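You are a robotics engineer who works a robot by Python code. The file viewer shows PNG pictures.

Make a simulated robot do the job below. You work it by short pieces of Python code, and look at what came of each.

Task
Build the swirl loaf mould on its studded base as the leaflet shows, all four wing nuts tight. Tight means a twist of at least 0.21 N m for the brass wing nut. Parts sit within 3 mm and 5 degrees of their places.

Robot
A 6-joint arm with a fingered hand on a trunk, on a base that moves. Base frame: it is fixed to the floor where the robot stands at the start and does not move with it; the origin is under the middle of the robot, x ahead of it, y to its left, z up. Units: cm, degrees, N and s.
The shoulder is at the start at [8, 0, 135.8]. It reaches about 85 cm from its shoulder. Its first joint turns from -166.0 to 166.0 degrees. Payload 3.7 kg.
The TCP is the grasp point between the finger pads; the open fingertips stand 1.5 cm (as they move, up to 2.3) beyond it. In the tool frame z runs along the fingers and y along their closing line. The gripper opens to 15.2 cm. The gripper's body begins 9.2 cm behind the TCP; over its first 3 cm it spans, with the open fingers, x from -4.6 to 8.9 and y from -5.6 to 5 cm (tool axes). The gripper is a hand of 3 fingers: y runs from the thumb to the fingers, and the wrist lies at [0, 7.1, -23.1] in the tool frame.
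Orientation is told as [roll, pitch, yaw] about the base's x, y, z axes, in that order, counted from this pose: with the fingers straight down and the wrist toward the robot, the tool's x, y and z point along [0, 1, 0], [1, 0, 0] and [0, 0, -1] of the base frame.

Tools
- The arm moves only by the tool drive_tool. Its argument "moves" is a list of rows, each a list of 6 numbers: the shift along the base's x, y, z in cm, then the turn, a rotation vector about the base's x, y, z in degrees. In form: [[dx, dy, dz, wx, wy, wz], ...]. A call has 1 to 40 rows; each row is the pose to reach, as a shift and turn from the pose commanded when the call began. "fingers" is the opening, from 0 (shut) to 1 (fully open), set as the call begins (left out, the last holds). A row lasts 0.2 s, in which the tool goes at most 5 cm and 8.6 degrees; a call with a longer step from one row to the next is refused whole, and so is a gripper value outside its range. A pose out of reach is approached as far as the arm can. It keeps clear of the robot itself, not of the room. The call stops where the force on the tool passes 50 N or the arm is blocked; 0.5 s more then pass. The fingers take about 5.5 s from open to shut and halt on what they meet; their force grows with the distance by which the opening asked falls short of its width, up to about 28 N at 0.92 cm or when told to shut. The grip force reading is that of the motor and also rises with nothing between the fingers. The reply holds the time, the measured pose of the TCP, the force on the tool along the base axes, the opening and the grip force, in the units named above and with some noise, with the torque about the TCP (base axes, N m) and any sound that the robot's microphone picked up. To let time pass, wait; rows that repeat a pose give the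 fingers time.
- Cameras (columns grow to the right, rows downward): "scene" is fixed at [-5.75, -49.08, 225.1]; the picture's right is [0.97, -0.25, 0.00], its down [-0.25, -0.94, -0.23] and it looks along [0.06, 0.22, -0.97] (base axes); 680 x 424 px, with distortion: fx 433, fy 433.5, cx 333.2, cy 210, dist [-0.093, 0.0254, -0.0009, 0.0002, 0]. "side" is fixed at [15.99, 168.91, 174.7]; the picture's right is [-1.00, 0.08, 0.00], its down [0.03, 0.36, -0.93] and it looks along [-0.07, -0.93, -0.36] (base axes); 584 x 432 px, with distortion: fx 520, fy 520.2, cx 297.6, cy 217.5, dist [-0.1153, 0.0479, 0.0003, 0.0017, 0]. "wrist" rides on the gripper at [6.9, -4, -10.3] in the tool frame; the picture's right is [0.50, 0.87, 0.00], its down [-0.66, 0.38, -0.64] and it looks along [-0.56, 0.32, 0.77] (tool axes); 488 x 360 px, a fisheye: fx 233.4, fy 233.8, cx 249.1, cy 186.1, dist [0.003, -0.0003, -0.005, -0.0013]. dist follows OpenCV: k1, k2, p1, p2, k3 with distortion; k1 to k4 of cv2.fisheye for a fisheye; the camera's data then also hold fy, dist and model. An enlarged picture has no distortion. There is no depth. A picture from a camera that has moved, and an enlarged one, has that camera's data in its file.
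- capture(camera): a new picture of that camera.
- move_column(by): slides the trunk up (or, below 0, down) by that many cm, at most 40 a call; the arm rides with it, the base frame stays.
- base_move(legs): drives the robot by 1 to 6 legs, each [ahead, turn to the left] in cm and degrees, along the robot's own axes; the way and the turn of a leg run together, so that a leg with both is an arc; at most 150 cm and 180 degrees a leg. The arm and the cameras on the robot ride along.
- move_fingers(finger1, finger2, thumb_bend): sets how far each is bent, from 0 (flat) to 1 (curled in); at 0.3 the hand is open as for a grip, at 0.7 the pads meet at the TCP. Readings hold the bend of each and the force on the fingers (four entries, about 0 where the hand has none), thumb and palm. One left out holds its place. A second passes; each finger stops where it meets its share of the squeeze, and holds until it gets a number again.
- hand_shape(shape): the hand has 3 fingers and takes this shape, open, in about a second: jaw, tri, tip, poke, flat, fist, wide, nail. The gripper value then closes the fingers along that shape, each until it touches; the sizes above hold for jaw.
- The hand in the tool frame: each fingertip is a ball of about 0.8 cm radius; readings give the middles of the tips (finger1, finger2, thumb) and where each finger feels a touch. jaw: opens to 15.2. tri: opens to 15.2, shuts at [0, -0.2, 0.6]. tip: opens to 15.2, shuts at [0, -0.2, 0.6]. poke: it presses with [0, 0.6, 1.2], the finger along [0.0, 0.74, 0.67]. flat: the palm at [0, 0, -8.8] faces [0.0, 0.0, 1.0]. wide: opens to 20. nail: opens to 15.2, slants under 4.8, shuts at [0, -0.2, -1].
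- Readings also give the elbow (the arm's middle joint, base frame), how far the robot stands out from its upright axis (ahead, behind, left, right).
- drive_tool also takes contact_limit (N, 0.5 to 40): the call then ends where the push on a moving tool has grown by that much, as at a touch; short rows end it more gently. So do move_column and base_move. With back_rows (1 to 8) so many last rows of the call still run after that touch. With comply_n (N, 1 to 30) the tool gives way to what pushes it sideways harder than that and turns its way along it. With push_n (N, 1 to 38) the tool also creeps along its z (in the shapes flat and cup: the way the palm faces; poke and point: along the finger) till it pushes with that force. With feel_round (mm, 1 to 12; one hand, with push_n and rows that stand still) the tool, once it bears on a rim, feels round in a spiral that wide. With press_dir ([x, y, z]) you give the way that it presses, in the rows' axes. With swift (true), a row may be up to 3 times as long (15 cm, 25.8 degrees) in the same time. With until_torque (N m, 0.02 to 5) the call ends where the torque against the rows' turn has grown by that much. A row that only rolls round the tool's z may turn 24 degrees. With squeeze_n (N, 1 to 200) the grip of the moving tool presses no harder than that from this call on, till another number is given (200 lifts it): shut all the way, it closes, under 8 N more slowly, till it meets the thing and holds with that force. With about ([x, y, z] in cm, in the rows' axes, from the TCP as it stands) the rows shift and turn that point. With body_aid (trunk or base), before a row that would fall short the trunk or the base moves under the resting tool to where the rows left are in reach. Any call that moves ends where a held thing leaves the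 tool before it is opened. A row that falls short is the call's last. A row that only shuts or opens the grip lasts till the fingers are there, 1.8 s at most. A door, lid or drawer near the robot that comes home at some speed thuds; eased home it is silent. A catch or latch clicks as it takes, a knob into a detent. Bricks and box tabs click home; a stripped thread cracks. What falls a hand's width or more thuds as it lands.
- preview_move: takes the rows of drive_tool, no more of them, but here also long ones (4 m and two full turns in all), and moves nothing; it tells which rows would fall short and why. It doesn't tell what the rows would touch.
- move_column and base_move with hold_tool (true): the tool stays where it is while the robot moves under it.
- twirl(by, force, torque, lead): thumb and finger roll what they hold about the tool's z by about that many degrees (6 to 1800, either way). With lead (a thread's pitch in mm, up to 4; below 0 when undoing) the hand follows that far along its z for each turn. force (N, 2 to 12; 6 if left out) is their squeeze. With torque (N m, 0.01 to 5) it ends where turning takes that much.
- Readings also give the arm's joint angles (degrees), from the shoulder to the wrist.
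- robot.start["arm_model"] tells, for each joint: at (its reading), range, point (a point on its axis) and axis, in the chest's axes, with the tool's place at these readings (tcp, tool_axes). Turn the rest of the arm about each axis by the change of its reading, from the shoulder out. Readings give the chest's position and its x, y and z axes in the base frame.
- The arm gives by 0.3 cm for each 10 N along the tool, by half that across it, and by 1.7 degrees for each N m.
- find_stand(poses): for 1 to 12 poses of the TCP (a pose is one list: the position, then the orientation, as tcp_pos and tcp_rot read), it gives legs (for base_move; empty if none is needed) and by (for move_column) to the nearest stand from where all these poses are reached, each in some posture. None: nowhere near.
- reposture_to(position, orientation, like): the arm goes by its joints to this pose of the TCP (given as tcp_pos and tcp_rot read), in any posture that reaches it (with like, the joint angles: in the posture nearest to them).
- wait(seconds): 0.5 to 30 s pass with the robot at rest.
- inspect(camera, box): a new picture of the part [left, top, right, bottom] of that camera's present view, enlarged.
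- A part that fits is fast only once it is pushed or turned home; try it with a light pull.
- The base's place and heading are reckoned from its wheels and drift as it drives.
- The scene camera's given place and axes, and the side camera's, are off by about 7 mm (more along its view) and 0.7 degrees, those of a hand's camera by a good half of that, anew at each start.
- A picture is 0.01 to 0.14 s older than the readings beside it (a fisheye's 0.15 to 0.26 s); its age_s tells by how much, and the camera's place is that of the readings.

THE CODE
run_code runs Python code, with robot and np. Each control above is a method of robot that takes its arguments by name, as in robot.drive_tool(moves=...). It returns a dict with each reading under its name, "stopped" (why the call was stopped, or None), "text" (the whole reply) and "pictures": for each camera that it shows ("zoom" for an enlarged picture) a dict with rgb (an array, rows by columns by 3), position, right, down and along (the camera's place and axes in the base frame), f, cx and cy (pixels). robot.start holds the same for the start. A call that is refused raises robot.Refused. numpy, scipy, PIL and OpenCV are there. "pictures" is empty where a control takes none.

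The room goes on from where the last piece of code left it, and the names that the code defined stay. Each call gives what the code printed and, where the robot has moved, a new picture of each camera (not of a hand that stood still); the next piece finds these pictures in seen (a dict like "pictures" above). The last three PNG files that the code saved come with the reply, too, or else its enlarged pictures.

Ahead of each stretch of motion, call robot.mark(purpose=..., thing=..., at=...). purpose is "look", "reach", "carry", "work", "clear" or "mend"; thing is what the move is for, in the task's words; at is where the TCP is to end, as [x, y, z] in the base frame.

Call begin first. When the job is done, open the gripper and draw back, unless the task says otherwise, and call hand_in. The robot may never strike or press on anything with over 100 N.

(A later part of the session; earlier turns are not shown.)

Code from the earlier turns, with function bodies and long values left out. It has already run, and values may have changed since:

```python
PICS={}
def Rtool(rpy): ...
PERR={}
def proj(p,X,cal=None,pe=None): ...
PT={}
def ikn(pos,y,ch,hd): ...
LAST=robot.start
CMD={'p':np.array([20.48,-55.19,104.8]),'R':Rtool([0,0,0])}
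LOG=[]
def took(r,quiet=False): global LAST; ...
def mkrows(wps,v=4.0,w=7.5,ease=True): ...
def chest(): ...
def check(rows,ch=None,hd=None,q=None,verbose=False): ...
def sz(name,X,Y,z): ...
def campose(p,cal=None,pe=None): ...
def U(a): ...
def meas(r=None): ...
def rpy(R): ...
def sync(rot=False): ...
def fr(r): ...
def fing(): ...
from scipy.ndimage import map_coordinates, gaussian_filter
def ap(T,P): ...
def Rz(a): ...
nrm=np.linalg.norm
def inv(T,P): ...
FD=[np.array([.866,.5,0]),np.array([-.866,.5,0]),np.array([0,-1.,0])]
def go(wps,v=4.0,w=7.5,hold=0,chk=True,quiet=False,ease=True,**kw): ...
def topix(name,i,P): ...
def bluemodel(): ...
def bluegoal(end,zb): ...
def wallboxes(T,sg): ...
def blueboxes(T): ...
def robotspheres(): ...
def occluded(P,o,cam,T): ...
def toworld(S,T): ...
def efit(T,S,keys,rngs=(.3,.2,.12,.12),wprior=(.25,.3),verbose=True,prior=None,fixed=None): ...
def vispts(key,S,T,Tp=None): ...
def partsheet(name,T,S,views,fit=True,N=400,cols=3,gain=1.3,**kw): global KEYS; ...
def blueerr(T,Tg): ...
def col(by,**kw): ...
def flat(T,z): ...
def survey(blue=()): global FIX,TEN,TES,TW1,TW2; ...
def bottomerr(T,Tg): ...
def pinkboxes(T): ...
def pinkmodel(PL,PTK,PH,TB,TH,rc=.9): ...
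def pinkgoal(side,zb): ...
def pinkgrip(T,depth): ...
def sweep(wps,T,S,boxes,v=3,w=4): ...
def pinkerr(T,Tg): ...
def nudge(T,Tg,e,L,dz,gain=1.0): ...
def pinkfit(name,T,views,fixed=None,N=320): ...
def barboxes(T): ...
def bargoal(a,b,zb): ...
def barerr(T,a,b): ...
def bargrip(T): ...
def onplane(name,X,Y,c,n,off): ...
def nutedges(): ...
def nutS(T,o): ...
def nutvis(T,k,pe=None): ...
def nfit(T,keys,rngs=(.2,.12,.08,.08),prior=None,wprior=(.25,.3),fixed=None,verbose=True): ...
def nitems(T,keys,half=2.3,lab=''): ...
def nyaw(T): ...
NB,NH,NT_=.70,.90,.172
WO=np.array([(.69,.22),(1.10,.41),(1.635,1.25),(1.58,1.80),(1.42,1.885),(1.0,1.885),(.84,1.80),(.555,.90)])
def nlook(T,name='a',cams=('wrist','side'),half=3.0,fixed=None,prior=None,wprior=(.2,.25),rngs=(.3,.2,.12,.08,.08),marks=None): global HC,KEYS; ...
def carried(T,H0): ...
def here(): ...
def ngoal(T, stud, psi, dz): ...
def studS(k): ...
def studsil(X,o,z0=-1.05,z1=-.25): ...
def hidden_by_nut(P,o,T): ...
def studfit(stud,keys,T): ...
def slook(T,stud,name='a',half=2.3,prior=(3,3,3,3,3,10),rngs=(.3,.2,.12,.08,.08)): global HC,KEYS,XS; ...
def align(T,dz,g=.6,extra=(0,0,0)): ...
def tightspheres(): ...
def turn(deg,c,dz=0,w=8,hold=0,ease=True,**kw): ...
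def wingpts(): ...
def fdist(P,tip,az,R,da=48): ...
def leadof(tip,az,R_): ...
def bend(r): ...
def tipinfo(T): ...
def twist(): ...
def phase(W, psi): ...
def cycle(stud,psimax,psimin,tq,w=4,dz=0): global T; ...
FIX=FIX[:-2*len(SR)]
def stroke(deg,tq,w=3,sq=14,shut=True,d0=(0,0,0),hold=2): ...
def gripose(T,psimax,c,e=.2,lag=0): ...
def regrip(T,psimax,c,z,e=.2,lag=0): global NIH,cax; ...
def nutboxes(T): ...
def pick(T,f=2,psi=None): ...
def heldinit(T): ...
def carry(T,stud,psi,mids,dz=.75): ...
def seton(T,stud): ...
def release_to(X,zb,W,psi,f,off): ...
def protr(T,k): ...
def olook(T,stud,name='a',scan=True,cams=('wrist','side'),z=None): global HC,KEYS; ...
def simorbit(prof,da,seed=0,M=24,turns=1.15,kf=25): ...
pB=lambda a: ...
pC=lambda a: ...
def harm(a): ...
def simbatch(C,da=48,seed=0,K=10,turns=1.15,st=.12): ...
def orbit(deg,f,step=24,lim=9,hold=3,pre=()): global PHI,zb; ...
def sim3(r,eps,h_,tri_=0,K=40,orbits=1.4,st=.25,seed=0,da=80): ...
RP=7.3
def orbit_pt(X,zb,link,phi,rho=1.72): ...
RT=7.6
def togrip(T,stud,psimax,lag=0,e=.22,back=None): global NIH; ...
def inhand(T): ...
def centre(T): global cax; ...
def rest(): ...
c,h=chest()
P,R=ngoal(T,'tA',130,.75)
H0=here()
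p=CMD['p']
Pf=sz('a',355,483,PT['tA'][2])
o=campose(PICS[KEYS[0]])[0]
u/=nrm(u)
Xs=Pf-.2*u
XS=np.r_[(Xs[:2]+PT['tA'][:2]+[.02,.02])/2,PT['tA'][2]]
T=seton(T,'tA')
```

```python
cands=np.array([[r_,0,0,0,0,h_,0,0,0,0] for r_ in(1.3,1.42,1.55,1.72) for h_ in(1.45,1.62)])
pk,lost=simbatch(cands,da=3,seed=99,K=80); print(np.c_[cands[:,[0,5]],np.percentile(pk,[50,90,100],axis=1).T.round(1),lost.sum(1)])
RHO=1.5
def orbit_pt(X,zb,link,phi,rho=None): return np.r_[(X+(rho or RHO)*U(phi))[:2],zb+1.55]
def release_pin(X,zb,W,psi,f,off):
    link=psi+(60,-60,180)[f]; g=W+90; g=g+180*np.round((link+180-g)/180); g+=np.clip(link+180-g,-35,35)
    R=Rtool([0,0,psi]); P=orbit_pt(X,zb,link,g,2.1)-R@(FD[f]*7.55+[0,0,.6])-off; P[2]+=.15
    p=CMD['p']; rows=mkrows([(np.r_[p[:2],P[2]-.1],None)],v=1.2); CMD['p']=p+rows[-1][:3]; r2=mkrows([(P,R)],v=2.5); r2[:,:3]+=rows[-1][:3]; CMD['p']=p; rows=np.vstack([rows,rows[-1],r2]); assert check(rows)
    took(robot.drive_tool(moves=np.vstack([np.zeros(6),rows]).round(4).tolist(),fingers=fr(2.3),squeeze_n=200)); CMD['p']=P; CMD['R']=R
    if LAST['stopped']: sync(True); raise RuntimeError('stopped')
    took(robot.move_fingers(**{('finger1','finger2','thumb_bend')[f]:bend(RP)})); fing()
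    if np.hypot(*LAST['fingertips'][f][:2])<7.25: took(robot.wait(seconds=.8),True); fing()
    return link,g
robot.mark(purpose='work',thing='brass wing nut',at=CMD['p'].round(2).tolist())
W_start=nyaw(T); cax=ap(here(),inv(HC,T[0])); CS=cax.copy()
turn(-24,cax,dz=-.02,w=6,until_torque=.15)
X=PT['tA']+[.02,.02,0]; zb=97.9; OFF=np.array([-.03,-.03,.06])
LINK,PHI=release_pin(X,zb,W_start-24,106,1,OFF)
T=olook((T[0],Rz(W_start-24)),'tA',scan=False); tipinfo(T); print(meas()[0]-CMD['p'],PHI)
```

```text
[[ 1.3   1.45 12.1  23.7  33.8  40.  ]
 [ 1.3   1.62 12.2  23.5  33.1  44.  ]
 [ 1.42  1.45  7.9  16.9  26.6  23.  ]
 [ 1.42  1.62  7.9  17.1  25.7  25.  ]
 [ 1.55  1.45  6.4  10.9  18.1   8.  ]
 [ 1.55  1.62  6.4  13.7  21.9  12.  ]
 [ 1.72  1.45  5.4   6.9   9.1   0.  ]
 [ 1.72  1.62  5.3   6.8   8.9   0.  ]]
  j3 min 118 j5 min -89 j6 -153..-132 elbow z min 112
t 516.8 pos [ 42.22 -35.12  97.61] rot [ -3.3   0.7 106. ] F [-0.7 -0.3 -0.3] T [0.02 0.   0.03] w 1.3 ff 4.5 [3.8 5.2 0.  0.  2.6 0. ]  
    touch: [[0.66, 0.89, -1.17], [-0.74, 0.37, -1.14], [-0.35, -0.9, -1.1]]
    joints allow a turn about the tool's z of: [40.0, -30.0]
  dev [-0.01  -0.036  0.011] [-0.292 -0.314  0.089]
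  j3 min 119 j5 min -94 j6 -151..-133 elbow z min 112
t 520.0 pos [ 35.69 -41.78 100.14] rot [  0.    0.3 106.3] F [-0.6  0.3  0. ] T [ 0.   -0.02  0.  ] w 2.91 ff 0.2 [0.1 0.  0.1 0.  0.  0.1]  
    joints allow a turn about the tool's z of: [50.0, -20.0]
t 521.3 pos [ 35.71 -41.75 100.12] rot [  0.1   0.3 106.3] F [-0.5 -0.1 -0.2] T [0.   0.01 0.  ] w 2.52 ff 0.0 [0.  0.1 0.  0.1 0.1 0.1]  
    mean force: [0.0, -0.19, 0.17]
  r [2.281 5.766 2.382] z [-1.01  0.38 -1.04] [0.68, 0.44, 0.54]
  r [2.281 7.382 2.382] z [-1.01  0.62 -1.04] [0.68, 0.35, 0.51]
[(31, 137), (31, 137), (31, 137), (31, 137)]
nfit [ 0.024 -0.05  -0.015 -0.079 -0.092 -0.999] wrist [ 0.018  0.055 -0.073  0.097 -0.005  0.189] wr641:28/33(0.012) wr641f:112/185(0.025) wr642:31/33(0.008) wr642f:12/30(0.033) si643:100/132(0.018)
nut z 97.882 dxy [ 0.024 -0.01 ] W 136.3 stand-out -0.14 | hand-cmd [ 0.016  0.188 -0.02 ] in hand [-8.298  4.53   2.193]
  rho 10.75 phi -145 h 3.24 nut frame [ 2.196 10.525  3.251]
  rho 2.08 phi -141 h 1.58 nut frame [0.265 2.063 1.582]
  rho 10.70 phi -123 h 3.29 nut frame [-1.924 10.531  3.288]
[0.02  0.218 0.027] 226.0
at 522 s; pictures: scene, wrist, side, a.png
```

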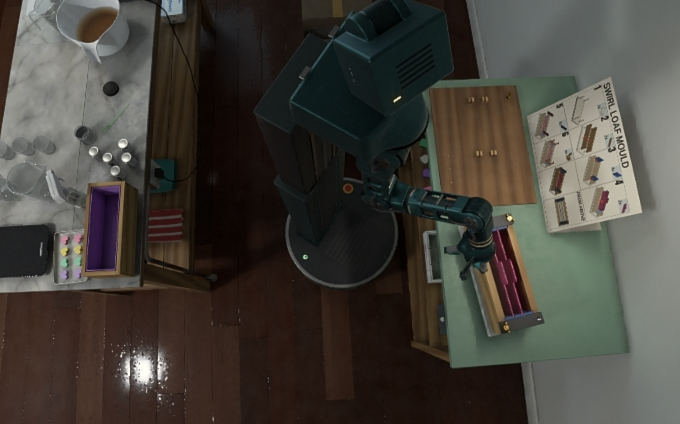

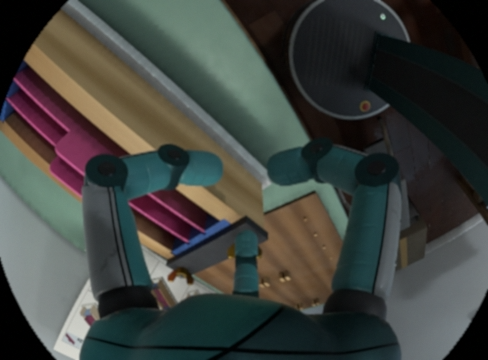

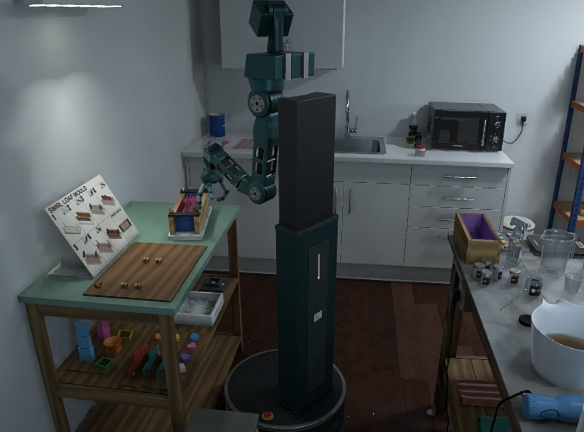

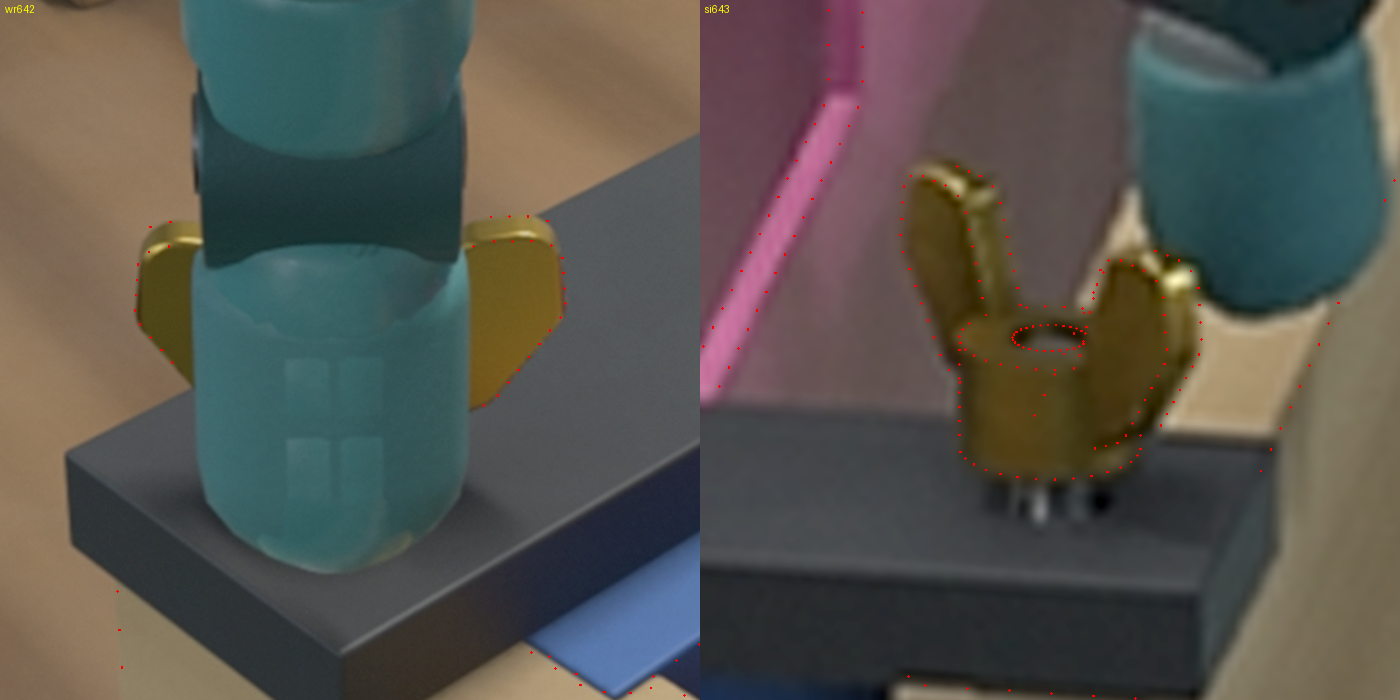

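```python
import inspect as _i
print(X,zb,LINK,PHI,OFF,RT,RHO)
print(meas())
print(CMD)
```

```text
[ 42.363 -35.031  98.649] 97.9 46 226.0 [-0.03 -0.03  0.06] 7.6 1.5
(array([ 35.709, -41.724, 100.167]), array([[-0.96 , -0.281, -0.   ],
       [-0.281,  0.96 , -0.006],
       [ 0.002, -0.006, -1.   ]]))
{'p': array([ 35.69 , -41.943, 100.14 ]), 'R': array([[-0.961, -0.276,  0.   ],
       [-0.276,  0.961,  0.   ],
       [ 0.   ,  0.   , -1.   ]])}
at 522 s; pictures: none, as the robot has not moved
```

```python
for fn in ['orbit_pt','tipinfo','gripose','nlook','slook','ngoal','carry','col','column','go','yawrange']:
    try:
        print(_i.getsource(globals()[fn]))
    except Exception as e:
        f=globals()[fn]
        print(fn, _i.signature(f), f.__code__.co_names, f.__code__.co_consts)
import dis
dis.dis(orbit)
T=olook(T,'tA',scan=False,z=97.9); tipinfo(T)
```

```text
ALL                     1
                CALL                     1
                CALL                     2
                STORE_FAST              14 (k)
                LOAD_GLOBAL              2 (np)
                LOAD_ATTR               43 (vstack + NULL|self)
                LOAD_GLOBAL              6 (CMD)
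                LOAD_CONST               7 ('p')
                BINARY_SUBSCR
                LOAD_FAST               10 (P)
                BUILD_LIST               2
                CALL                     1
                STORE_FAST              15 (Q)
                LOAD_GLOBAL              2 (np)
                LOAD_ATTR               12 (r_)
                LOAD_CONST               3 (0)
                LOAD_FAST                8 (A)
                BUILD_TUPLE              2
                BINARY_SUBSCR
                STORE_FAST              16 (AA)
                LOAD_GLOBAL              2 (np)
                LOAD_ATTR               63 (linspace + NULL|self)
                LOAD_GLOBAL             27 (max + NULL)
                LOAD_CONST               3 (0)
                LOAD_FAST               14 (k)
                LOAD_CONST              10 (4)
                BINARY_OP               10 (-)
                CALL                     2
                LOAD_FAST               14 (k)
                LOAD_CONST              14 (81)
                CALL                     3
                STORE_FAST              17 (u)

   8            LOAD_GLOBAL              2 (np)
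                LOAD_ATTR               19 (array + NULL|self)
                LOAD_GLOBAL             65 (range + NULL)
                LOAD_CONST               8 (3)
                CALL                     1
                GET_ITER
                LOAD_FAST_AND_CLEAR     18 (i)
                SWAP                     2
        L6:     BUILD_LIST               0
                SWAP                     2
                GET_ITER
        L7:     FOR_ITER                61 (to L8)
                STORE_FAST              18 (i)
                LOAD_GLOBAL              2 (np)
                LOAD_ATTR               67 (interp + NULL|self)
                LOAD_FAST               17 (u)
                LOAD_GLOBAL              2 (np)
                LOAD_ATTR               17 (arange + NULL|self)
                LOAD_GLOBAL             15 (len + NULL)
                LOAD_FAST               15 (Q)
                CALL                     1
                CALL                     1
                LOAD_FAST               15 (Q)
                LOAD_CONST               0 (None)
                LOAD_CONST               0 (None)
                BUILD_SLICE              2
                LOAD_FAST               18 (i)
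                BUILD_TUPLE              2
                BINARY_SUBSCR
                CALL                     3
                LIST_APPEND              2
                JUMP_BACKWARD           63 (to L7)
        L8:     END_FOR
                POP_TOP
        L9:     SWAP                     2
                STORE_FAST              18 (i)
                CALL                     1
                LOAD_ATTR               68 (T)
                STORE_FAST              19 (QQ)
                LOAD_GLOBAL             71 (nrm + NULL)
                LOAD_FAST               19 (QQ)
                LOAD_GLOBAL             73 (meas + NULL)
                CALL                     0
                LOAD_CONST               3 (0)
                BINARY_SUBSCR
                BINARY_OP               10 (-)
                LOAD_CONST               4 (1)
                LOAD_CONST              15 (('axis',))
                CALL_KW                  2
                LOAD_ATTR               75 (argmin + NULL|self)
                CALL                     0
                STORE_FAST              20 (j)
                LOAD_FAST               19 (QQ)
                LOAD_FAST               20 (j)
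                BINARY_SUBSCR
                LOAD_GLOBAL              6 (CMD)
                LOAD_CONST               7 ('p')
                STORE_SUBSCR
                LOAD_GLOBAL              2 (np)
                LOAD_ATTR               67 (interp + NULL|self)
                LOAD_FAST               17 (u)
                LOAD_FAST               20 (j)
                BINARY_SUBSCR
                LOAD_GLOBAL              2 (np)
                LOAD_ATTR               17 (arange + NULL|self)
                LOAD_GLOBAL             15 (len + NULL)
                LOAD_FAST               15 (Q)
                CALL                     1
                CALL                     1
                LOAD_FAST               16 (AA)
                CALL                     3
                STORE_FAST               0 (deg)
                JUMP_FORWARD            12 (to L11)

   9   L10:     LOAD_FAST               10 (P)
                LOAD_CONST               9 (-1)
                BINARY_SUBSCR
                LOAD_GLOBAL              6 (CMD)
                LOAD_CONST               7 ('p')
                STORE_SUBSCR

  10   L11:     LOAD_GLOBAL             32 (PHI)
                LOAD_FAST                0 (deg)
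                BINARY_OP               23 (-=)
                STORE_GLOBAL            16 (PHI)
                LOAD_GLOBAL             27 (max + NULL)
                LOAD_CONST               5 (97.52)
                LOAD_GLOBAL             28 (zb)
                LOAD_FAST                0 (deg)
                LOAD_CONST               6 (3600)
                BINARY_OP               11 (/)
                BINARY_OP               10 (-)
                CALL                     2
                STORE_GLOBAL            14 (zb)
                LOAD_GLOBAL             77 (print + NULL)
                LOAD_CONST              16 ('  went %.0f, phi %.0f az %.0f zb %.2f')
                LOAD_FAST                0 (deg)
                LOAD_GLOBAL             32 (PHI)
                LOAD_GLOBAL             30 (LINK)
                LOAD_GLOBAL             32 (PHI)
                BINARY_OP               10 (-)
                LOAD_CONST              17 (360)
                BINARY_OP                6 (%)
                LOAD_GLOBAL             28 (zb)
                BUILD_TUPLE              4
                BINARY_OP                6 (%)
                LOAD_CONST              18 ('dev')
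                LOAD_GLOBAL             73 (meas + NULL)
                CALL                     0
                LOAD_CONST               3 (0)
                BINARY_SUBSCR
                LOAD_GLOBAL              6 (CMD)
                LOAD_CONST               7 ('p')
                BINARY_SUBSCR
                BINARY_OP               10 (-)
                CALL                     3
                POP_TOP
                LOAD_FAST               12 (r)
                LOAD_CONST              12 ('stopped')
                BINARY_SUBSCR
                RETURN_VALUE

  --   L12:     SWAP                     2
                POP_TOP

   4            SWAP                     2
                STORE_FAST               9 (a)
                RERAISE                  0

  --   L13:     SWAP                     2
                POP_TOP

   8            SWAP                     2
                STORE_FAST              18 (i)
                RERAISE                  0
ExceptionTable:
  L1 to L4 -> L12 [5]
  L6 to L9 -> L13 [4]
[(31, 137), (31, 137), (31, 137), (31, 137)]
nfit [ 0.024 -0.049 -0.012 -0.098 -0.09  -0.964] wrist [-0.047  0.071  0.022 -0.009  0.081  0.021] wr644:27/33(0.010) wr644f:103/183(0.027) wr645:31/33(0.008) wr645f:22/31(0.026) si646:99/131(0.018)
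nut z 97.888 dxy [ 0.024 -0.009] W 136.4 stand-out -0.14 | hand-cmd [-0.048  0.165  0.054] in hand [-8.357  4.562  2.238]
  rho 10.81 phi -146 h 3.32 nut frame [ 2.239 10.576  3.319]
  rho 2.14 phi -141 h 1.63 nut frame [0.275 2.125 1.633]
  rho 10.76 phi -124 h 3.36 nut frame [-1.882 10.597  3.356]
at 522 s; pictures: a.png
```

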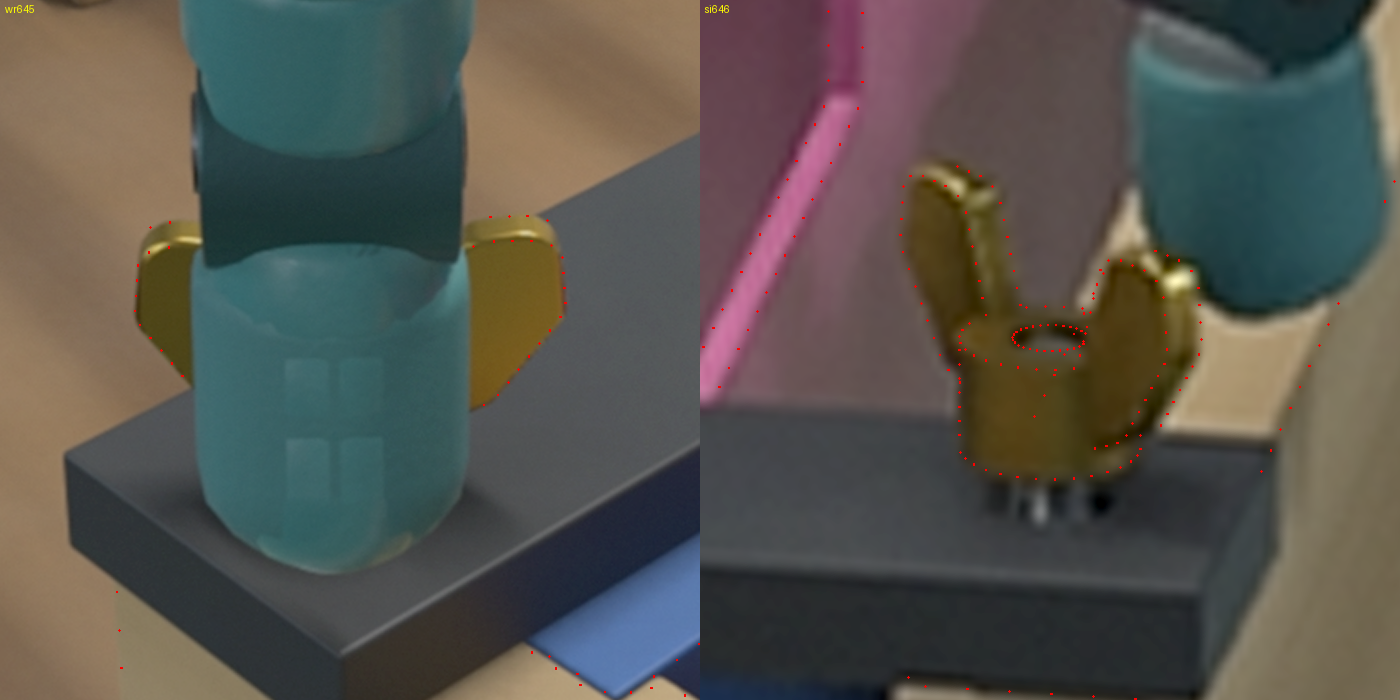

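```python
RT=7.5; RHO=1.65; OFF=np.array([-.05,.07,.06])
robot.mark(purpose='work',thing='brass wing nut',at=CMD['p'].round(2).tolist())
print(orbit(570,1,step=16,lim=9,hold=3)); fing(); print(LAST['mean force'] if 'mean force' in LAST else LAST['force'])
T=olook((np.r_[X[:2],zb],T[1]),'tA',z=zb); tipinfo(T)
```

```text
j3 min 120 j5 min -92 j6 -150..-144 elbow z min 112
t 527.9 pos [ 35.94 -41.23 100.  ] rot [ -0.4   0.9 104.8] F [-0.2  0.7  1.3] T [-0.04  0.01  0.  ] w 2.52 ff 0.2 [0.  0.1 0.  0.  0.  0.1] STOP stopped in row 26: the force on the tool changed by as much as was asked; the commanded pose now lies on the row's line, as far along as the tool got
    joints allow a turn about the tool's z of: [50.0, -20.0]
    stopped in row 26: the force on the tool changed by as much as was asked; the commanded pose now lies on the row's line, as far along as the tool got
  went 376, phi -150 az 196 zb 97.80 dev [0.144 0.104 0.178]
stopped in row 26: the force on the tool changed by as much as was asked; the commanded pose now lies on the row's line, as far along as the tool got
  r [2.281 7.958 2.382] z [-1.01  0.16 -1.04] [0.68, 0.33, 0.51]
[-0.2, 0.7, 1.3]
[(55, 149), (54, 151), (53, 151), (53, 149)]
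nfit [-0.011 -0.071 -0.009 -0.151 -0.241  0.209] wrist [-0.014 -0.14  -0.138 -0.004  0.087  0.055] wr647:50/66(0.013) wr647f:117/183(0.016) wr648:60/68(0.012) wr648f:33/38(0.018) si649:51/116(0.034)
nut z 97.786 dxy [-0.011 -0.031] W 149.0 stand-out -0.14 | hand-cmd [ 0.249 -0.059  0.074] in hand [-7.69   4.498  2.146]
  rho 10.18 phi -147 h 3.15 nut frame [4.377 9.186 3.168]
  rho 0.95 phi -131 h 1.99 nut frame [0.154 0.933 1.992]
  rho 10.22 phi -123 h 3.26 nut frame [ 0.388 10.213  3.258]
at 528 s; pictures: scene, wrist, side, a.png
```

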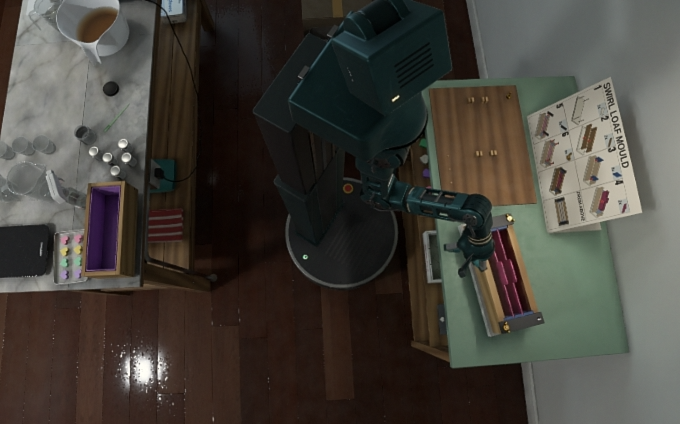

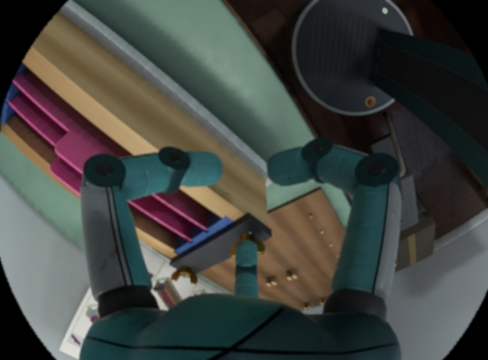

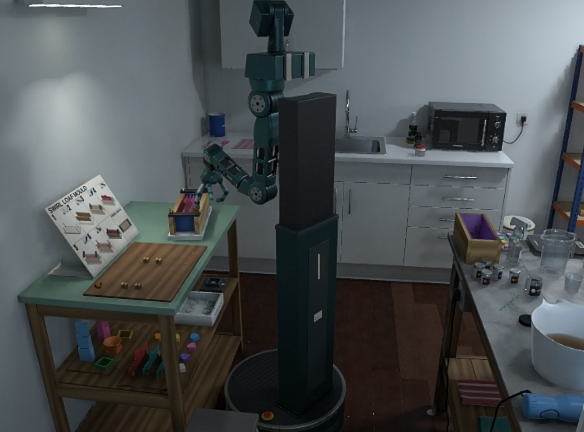

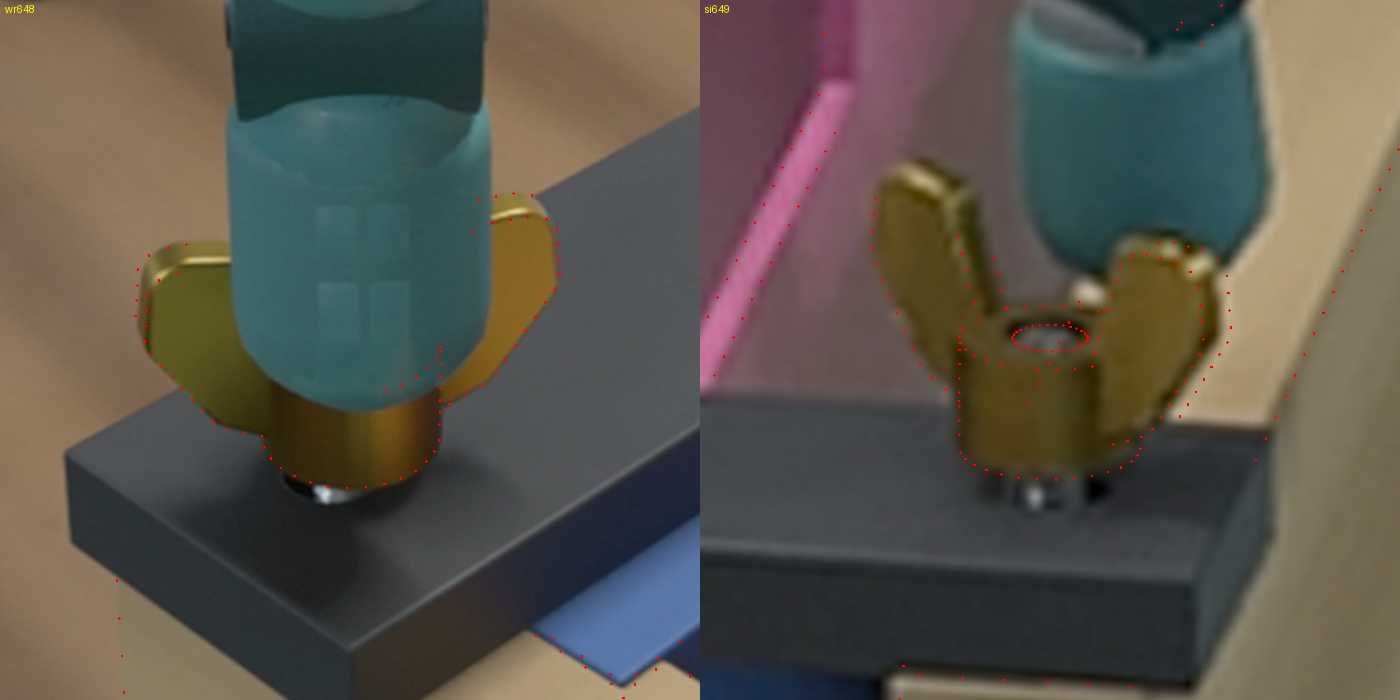

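```python
print(LAST['text']); print(RP,bend(RP),bend(7.96),bend(7.38)); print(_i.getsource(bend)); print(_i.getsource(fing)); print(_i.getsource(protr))
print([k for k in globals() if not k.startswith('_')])
```

```text
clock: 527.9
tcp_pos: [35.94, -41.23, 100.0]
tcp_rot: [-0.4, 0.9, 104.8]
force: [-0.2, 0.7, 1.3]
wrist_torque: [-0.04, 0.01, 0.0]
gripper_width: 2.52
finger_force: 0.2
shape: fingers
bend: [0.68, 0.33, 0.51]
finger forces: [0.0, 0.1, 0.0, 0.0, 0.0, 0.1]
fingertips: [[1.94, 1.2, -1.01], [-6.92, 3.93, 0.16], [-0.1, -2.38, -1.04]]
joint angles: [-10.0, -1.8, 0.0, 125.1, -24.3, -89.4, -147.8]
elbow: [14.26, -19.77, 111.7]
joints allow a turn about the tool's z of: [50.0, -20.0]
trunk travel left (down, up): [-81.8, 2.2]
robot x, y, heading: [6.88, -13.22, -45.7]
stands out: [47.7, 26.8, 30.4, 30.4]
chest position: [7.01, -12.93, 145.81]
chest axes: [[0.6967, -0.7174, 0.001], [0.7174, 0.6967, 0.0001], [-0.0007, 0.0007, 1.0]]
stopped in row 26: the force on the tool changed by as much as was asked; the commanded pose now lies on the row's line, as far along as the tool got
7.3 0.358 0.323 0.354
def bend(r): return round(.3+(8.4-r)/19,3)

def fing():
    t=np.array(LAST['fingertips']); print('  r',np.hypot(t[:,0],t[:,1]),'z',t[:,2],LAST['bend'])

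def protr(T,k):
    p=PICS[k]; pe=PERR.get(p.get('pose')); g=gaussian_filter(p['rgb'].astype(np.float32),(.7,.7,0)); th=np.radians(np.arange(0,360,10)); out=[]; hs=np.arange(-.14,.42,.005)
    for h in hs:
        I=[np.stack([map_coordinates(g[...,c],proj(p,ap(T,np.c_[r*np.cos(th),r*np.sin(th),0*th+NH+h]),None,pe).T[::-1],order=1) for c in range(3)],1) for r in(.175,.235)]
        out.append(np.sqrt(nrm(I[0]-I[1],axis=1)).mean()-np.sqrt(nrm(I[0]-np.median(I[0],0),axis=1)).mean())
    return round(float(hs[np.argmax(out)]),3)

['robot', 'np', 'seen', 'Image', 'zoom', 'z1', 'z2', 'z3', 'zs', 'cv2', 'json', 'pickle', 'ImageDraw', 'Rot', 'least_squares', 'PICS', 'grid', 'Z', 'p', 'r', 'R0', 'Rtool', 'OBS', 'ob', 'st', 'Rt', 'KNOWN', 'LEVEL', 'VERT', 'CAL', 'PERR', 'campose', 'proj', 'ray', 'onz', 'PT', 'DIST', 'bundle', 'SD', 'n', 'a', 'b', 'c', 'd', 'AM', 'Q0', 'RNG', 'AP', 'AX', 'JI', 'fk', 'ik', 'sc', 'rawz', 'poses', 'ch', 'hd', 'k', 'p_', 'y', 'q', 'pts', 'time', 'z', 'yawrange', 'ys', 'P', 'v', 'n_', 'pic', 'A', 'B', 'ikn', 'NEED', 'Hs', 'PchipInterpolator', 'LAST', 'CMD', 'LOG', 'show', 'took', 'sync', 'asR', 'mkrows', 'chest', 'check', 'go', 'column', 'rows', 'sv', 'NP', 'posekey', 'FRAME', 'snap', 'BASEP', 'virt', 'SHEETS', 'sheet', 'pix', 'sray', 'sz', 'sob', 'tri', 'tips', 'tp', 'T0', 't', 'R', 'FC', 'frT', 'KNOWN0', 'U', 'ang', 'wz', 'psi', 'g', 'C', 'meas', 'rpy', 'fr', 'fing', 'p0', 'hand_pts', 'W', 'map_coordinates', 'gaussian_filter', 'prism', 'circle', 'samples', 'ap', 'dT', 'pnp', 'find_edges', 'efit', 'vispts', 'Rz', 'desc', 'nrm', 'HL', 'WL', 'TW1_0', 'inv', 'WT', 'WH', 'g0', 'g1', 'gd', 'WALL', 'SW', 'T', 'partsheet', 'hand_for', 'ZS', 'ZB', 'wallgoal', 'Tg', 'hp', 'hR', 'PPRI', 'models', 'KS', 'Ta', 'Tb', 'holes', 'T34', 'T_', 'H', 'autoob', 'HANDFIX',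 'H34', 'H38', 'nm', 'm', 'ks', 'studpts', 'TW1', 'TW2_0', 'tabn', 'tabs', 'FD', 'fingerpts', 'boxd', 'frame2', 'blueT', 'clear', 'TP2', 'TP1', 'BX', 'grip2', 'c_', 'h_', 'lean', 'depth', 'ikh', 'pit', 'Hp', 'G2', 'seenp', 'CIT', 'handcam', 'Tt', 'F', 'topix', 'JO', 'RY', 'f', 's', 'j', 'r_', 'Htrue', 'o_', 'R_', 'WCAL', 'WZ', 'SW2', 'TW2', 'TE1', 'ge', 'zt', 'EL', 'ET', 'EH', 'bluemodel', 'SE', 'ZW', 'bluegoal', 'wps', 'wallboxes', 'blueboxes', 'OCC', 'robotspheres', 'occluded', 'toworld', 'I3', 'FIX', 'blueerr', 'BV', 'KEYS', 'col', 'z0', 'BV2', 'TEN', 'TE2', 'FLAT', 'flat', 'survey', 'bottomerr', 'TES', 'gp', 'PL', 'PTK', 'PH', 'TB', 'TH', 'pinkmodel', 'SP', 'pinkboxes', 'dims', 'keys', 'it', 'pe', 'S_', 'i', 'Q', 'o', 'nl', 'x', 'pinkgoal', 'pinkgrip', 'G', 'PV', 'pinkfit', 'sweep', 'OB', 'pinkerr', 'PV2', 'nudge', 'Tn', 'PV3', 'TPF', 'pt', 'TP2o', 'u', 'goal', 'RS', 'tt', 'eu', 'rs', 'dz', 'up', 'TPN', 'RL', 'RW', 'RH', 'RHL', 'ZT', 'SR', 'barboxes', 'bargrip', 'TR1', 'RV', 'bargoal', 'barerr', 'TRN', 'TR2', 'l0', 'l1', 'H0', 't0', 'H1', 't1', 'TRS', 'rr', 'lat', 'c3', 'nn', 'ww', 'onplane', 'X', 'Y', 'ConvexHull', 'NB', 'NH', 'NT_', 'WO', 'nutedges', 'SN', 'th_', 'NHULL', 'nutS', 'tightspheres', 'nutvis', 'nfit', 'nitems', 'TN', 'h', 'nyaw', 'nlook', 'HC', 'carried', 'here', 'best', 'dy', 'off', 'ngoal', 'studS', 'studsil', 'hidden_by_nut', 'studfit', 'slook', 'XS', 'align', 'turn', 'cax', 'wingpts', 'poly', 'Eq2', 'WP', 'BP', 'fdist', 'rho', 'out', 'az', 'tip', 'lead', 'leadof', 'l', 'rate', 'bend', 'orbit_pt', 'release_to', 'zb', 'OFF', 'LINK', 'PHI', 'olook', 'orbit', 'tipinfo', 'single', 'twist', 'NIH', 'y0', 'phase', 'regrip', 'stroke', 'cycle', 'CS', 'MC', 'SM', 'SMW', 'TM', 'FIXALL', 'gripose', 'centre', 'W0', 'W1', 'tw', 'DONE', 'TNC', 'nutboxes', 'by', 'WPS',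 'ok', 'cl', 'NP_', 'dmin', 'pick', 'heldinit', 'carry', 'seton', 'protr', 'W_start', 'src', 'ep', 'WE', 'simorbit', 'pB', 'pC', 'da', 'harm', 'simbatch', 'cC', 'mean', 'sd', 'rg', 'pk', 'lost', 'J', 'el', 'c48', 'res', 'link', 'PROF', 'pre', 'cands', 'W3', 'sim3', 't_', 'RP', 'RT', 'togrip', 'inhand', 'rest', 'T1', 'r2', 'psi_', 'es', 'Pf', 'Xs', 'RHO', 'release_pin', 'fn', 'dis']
at 528 s; pictures: none, as the robot has not moved
```

```python
print(type(LOG),len(LOG),type(LOG[-1]))
for r_ in LOG:
    if isinstance(r_,dict) and r_.get('shape')=='fingers':
        t=np.array(r_['fingertips']); print(r_['clock'],r_['bend'],np.hypot(t[:,0],t[:,1]).round(2),t[:,2],r_['force'],r_['finger forces'],str(r_['stopped'])[:24])
```

```text
, 0.1, 0.0] None
128.2 [0.66, 0.66, 0.6] [1.59 1.57 2.85] [0.58 0.61 0.61] [0.8, 0.8, 0.0] [0.1, 0.0, 0.0, 0.0, 0.0, 0.0] None
134.6 [0.69, 0.68, 0.68] [1.03 1.18 1.17] [0.45 0.68 0.53] [-0.4, 0.7, 0.1] [1.9, 1.0, 0.0, 0.0, 1.0, 0.0] None
135.9 [0.69, 0.7, 0.69] [1.14 0.76 0.91] [0.5  0.64 0.62] [0.3, -0.2, 0.2] [4.9, 3.6, 0.0, 0.1, 2.4, 0.1] None
137.1 [0.68, 0.7, 0.7] [1.23 0.76 0.7 ] [0.55 0.64 0.59] [-0.4, 0.1, -0.3] [4.5, 0.0, 0.0, 0.1, 5.3, 0.1] None
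138.4 [0.68, 0.7, 0.7] [1.18 0.92 0.74] [0.6  0.48 0.54] [0.6, 0.5, -0.6] [4.3, 4.0, 0.0, 0.0, 3.8, 0.0] None
143.7 [0.68, 0.71, 0.69] [1.18 0.74 0.74] [0.6  0.5  0.54] [0.1, 0.4, 0.1] [4.5, 4.4, 0.1, 0.0, 0.1, 0.1] None
145.4 [0.68, 0.71, 0.69] [1.18 0.74 0.74] [0.6  0.5  0.54] [-0.2, 0.5, -0.2] [4.3, 4.4, 0.1, 0.0, 0.1, 0.0] None
146.5 [0.68, 0.71, 0.69] [1.18 0.74 0.74] [0.6  0.5  0.54] [-0.1, 0.3, -0.7] [4.3, 4.4, 0.1, 0.1, 0.0, 0.0] None
146.9 [0.68, 0.71, 0.69] [1.18 0.74 0.74] [0.6  0.5  0.54] [-0.7, -0.1, -0.5] [4.5, 4.5, 0.1, 0.0, 0.0, 0.0] None
147.9 [0.68, 0.71, 0.69] [1.18 0.74 0.74] [0.6  0.5  0.54] [-0.5, 0.7, -1.0] [4.5, 4.6, 0.0, 0.1, 0.1, 0.0] None
153.6 [0.68, 0.71, 0.69] [1.18 0.74 0.74] [0.6  0.5  0.54] [0.0, -0.1, 0.8] [4.7, 5.0, 0.0, 0.0, 0.0, 0.0] the force on the tool ch
161.6 [0.71, 0.67, 0.69] [0.92 1.29 1.11] [0.24 0.67 0.71] [-0.1, 0.4, 0.2] [4.6, 1.1, 0.1, 0.0, 3.8, 0.1] None
162.8 [0.71, 0.68, 0.68] [0.96 1.14 1.  ] [0.09 0.7  0.61] [0.6, 0.3, -0.9] [5.0, 2.2, 0.0, 0.0, 3.1, 0.1] None
163.6 [0.71, 0.7, 0.7] [0.98 0.96 0.81] [0.18 0.65 0.67] [0.7, 0.1, -0.9] [6.6, 3.9, 0.1, 0.1, 4.6, 0.1] None
164.9 [0.69, 0.7, 0.7] [1.22 0.82 0.86] [0.53 0.58 0.63] [0.1, 0.7, -0.6] [2.4, 2.3, 0.0, 0.0, 1.8, 0.0] None
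165.9 [0.68, 0.7, 0.7] [1.27 0.81 0.9 ] [0.58 0.49 0.55] [0.8, -0.7, -0.5] [1.9, 1.9, 0.1, 0.1, 0.0, 0.0] stopped in row 3: the he
166.7 [0.67, 0.7, 0.7] [1.34 0.85 0.92] [0.79 0.59 0.63] [-0.5, 0.6, -0.3] [1.5, 1.6, 0.0, 0.0, 0.0, 0.0] the held thing left the 
168.4 [0.66, 0.71, 0.7] [1.37 0.64 0.92] [0.92 0.5  0.63] [-0.1, -0.3, 0.4] [1.5, 0.0, 0.1, 0.1, 0.0, 0.0] None
169.7 [0.67, 0.7, 0.7] [1.23 0.75 0.76] [0.87 0.64 0.58] [-0.2, 0.1, -0.3] [3.3, 0.0, 0.1, 0.0, 3.6, 0.0] None
170.9 [0.67, 0.7, 0.7] [1.19 0.84 0.72] [0.97 0.53 0.64] [-0.3, 0.4, -0.4] [4.1, 0.1, 0.1, 0.0, 5.7, 0.1] None
173.4 [0.69, 0.69, 0.68] [1.05 1.1  1.19] [0.48 0.69 0.53] [0.0, 0.7, 0.6] [3.8, 2.2, 0.1, 0.1, 1.6, 0.1] None
174.2 [0.69, 0.7, 0.7] [1.18 0.86 0.82] [0.62 0.51 0.78] [-0.2, -0.7, -0.2] [5.9, 4.1, 0.1, 0.0, 4.3, 0.0] None
175.5 [0.69, 0.7, 0.7] [1.18 0.86 0.82] [0.62 0.51 0.78] [0.3, -0.9, 0.0] [6.0, 4.5, 0.0, 0.0, 4.9, 0.1] None
181.5 [0.69, 0.7, 0.7] [1.18 0.86 0.82] [0.62 0.51 0.78] [0.4, -0.8, -0.6] [6.1, 4.7, 0.1, 0.0, 4.9, 0.0] None
183.0 [0.69, 0.7, 0.7] [1.18 0.86 0.82] [0.62 0.51 0.78] [-0.3, -0.1, -0.7] [6.0, 4.7, 0.1, 0.0, 4.8, 0.1] None
184.0 [0.69, 0.7, 0.7] [1.18 0.86 0.82] [0.62 0.51 0.78] [0.1, -0.1, -0.2] [6.1, 4.7, 0.0, 0.1, 4.9, 0.0] None
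188.9 [0.69, 0.7, 0.7] [1.18 0.86 0.82] [0.62 0.51 0.78] [0.5, 0.0, 0.3] [6.1, 4.7, 0.0, 0.0, 4.9, 0.0] None
189.8 [0.64, 0.69, 0.68] [1.95 1.08 1.26] [0.56 0.64 0.71] [-0.2, 0.3, 0.3] [0.0, 0.0, 0.1, 0.0, 0.0, 0.0] None
190.9 [0.63, 0.69, 0.67] [2.11 1.08 1.21] [0.64 0.64 0.53] [-0.1, -0.6, -0.6] [0.0, 0.1, 0.0, 0.0, 0.0, 0.1] None
198.0 [0.55, 0.57, 0.6] [3.53 3.39 2.9 ] [0.62 0.73 0.71] [0.3, -0.1, 5.0] [6.8, 5.6, 0.1, 0.0, 7.8, 0.0] None
199.7 [0.55, 0.56, 0.6] [3.64 3.35 2.84] [0.72 0.88 0.74] [0.2, -0.4, -0.5] [4.4, 6.4, 0.0, 0.0, 10.9, 0.0] None
202.8 [0.55, 0.56, 0.6] [3.64 3.35 2.84] [0.72 0.88 0.74] [0.6, 0.1, -0.1] [4.4, 6.3, 0.0, 0.0, 10.8, 0.0] None
205.1 [0.55, 0.56, 0.6] [3.64 3.35 2.84] [0.72 0.88 0.74] [0.5, 0.0, -0.5] [4.4, 6.4, 0.1, 0.0, 10.9, 0.0] None
214.2 [0.55, 0.56, 0.61] [3.58 3.45 2.9 ] [0.71 0.76 0.78] [-0.7, -0.1, 5.1] [3.9, 7.1, 0.0, 0.1, 7.5, 0.0] None
215.9 [0.55, 0.55, 0.6] [3.59 3.6  2.75] [0.82 0.68 0.61] [0.5, 0.3, -0.3] [4.9, 5.0, 0.1, 0.0, 9.9, 0.1] None
217.4 [0.55, 0.55, 0.6] [3.59 3.6  2.75] [0.82 0.68 0.61] [0.0, 0.2, 0.0] [4.8, 5.1, 0.1, 0.0, 9.9, 0.0] None
223.1 [0.55, 0.55, 0.6] [3.59 3.6  2.75] [0.82 0.68 0.61] [0.4, -0.8, -0.4] [4.9, 5.0, 0.0, 0.0, 9.9, 0.0] None
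224.2 [0.55, 0.55, 0.6] [3.59 3.6  2.75] [0.82 0.68 0.61] [-0.3, 0.1, -0.8] [4.8, 5.1, 0.1, 0.0, 9.9, 0.0] None
226.2 [0.55, 0.55, 0.6] [3.59 3.6  2.75] [0.82 0.68 0.61] [-0.3, -0.8, -0.7] [4.8, 5.0, 0.1, 0.1, 9.9, 0.0] None
272.0 [0.7, 0.7, 0.54] [1.76 1.75 2.43] [-0.7  -0.67 -0.98] [-0.4, 0.2, -0.4] [0.1, 0.0, 0.0, 0.0, 0.1, 0.0] None
272.7 [0.63, 0.63, 0.53] [2.4  2.47 2.43] [ 0.3   0.25 -0.98] [-0.3, -0.4, 0.9] [0.0, 0.0, 0.0, 0.0, 0.0, 0.1] None
273.6 [0.59, 0.59, 0.5] [2.81 2.85 2.43] [ 0.6   0.62 -0.98] [0.6, -0.2, 0.7] [0.1, 0.0, 0.1, 0.0, 0.0, 0.0] None
278.7 [0.59, 0.6, 0.5] [2.81 2.64 2.43] [ 0.6   0.68 -0.98] [0.1, -0.8, 0.6] [0.1, 0.0, 0.0, 0.1, 0.0, 0.0] stopped in row 16: the f
281.1 [0.59, 0.59, 0.5] [2.81 2.88 2.43] [ 0.6   0.58 -0.98] [0.4, 1.8, 0.3] [0.0, 1.9, 0.0, 0.0, 0.0, 0.1] None
287.1 [0.59, 0.59, 0.5] [2.81 2.88 2.43] [ 0.6   0.58 -0.98] [0.5, 2.2, -0.1] [0.0, 1.9, 0.0, 0.0, 0.1, 0.1] None
293.6 [0.59, 0.58, 0.5] [2.81 2.97 2.43] [ 0.6   0.72 -0.98] [1.7, -0.4, 0.0] [0.1, 1.9, 0.1, 0.0, 0.0, 0.0] None
298.6 [0.59, 0.63, 0.5] [2.81 2.21 2.43] [ 0.6   0.39 -0.98] [-3.5, 2.1, 2.6] [0.0, 4.7, 0.0, 0.0, 0.0, 0.0] stopped in row 22: the f
411.5 [0.68, 0.61, 0.54] [2.34 2.7  2.42] [-1.02  0.48 -0.98] [0.5, -0.2, 0.8] [0.0, 0.0, 0.1, 0.0, 0.1, 0.1] None
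415.8 [0.68, 0.59, 0.54] [2.34 2.97 2.42] [-1.02  0.66 -0.98] [-9.7, -0.2, 6.2] [0.0, 12.4, 0.1, 0.0, 0.1, 0.0] stopped in row 15: the f
416.8 [0.68, 0.56, 0.54] [2.34 3.39 2.4 ] [-1.02  0.82 -0.94] [-0.2, -0.7, 0.5] [0.0, 0.0, 0.0, 0.1, 0.0, 0.0] None
425.7 [0.68, 0.61, 0.54] [2.34 2.37 2.44] [-1.02  1.06 -0.98] [-2.3, 1.9, -0.1] [0.0, 2.7, 0.0, 0.0, 0.0, 0.0] None
432.7 [0.68, 0.58, 0.51] [2.34 2.77 2.47] [-1.02  1.36 -0.93] [2.3, 0.6, 1.1] [0.0, 3.0, 0.0, 0.0, 0.0, 0.0] None
440.4 [0.68, 0.56, 0.5] [2.34 2.94 2.47] [-1.02  1.65 -0.93] [2.2, 1.0, 0.9] [0.1, 2.3, 0.0, 0.0, 0.0, 0.1] None
441.7 [0.61, 0.55, 0.5] [2.64 3.55 2.47] [ 0.34  1.02 -0.93] [-0.2, 0.4, 0.0] [0.0, 0.0, 0.1, 0.0, 0.0, 0.0] None
442.7 [0.59, 0.6, 0.5] [2.93 2.87 2.47] [ 0.64  0.47 -0.93] [2.3, 0.0, -1.2] [0.0, 2.1, 0.1, 0.0, 0.0, 0.1] None
446.1 [0.59, 0.59, 0.5] [2.93 2.96 2.47] [ 0.64  0.53 -0.93] [-6.6, -1.8, 2.0] [0.0, 6.2, 0.0, 0.0, 0.0, 0.1] stopped in row 13: the f
447.7 [0.59, 0.59, 0.5] [2.93 2.85 2.47] [ 0.64  0.71 -0.93] [0.0, -0.4, 0.4] [0.1, 0.0, 0.0, 0.0, 0.1, 0.1] None
449.0 [0.59, 0.2, 0.5] [2.93 9.65 2.47] [ 0.64 -0.22 -0.93] [-0.2, 0.1, -0.3] [0.0, 0.0, 0.0, 0.1, 0.0, 0.0] None
450.0 [0.59, 0.03, 0.5] [ 2.93 11.37  2.47] [ 0.64 -1.2  -0.93] [-0.3, -0.4, -0.1] [0.0, 0.0, 0.1, 0.0, 0.1, 0.0] None
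451.0 [0.59, 0.02, 0.5] [ 2.93 11.37  2.47] [ 0.64 -1.2  -0.93] [-0.3, 0.0, -0.2] [0.0, 0.0, 0.1, 0.1, 0.0, 0.1] None
452.0 [0.59, 0.02, 0.5] [ 2.93 11.37  2.47] [ 0.64 -1.2  -0.93] [-0.7, 0.7, 0.4] [0.1, 0.0, 0.1, 0.0, 0.1, 0.0] None
453.0 [0.59, 0.02, 0.5] [ 2.93 11.37  2.47] [ 0.64 -1.2  -0.93] [-0.1, -0.2, 0.5] [0.0, 0.1, 0.0, 0.0, 0.0, 0.0] None
454.0 [0.59, 0.02, 0.5] [ 2.93 11.37  2.47] [ 0.64 -1.2  -0.93] [-0.2, 0.7, 0.3] [0.0, 0.1, 0.0, 0.1, 0.1, 0.1] None
455.2 [0.59, 0.34, 0.5] [2.93 7.65 2.47] [ 0.64  0.6  -0.93] [0.3, 0.6, 0.1] [0.1, 0.0, 0.0, 0.0, 0.0, 0.0] None
456.9 [0.59, 0.35, 0.5] [2.93 7.52 2.47] [ 0.64  0.61 -0.93] [0.3, -0.1, -0.5] [0.0, 0.1, 0.0, 0.0, 0.1, 0.1] None
462.2 [0.59, 0.35, 0.5] [2.93 7.47 2.47] [ 0.64  0.66 -0.93] [-0.5, -4.7, 2.8] [0.0, 4.3, 0.0, 0.0, 0.1, 0.1] stopped in row 23: the f
521.3 [0.68, 0.44, 0.54] [2.28 5.77 2.38] [-1.01  0.38 -1.04] [-0.5, -0.1, -0.2] [0.0, 0.1, 0.0, 0.1, 0.1, 0.1] None
522.1 [0.68, 0.35, 0.51] [2.28 7.38 2.38] [-1.01  0.62 -1.04] [0.1, 0.3, -0.5] [0.0, 0.0, 0.0, 0.0, 0.1, 0.0] None
527.9 [0.68, 0.33, 0.51] [2.28 7.96 2.38] [-1.01  0.16 -1.04] [-0.2, 0.7, 1.3] [0.0, 0.1, 0.0, 0.0, 0.0, 0.1] stopped in row 26: the f
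at 528 s; pictures: none, as the robot has not moved
```

```python
def protr(T,k):
    p=PICS[k]; pe=PERR.get(p.get('pose')); g=gaussian_filter(p['rgb'].astype(np.float32),(.7,.7,0)); th=np.radians(np.arange(0,360,10)); out=[]; hs=np.arange(-.25,.42,.005)
    for h in hs:
        I=[np.stack([map_coordinates(g[...,c],proj(p,ap(T,np.c_[r*np.cos(th),r*np.sin(th),0*th+NH+h]),None,pe).T[::-1],order=1) for c in range(3)],1) for r in(.175,.235)]
        out.append(np.sqrt(nrm(I[0]-I[1],axis=1)).mean()-np.sqrt(nrm(I[0]-np.median(I[0],0),axis=1)).mean())
    return round(float(hs[np.argmax(out)]),3)
Tf=nlook((np.r_[X[:2],97.86],Rz(149)),fixed=FIX,prior=[.05,.05,.2,4,4,10],wprior=(.3,.3),rngs=(.2,.12,.1,.07),half=2.2)
print(NB,NH,NT_,WO)
```

```text
nfit [ 0.025 -0.063 -0.035 -0.933 -0.791 -2.174] wrist [-0.073 -0.197 -0.039  0.1    0.143 -0.142] wr650:54/68(0.019) wr650f:64/85(0.010) si651:90/124(0.017)
nut [ 42.387 -35.094  97.825] axis tilt xy [-0.8  0.9] yaw 146.8
hand [ 35.983 -41.431 100.062] [ -0.384   0.935 104.707] nut in hand [-7.789  4.54   2.215] tilt in hand [0.1 0.2]
0.7 0.9 0.172 [[0.69  0.22 ]
 [1.1   0.41 ]
 [1.635 1.25 ]
 [1.58  1.8  ]
 [1.42  1.885]
 [1.    1.885]
 [0.84  1.8  ]
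 [0.555 0.9  ]]
at 528 s; pictures: a.png
```

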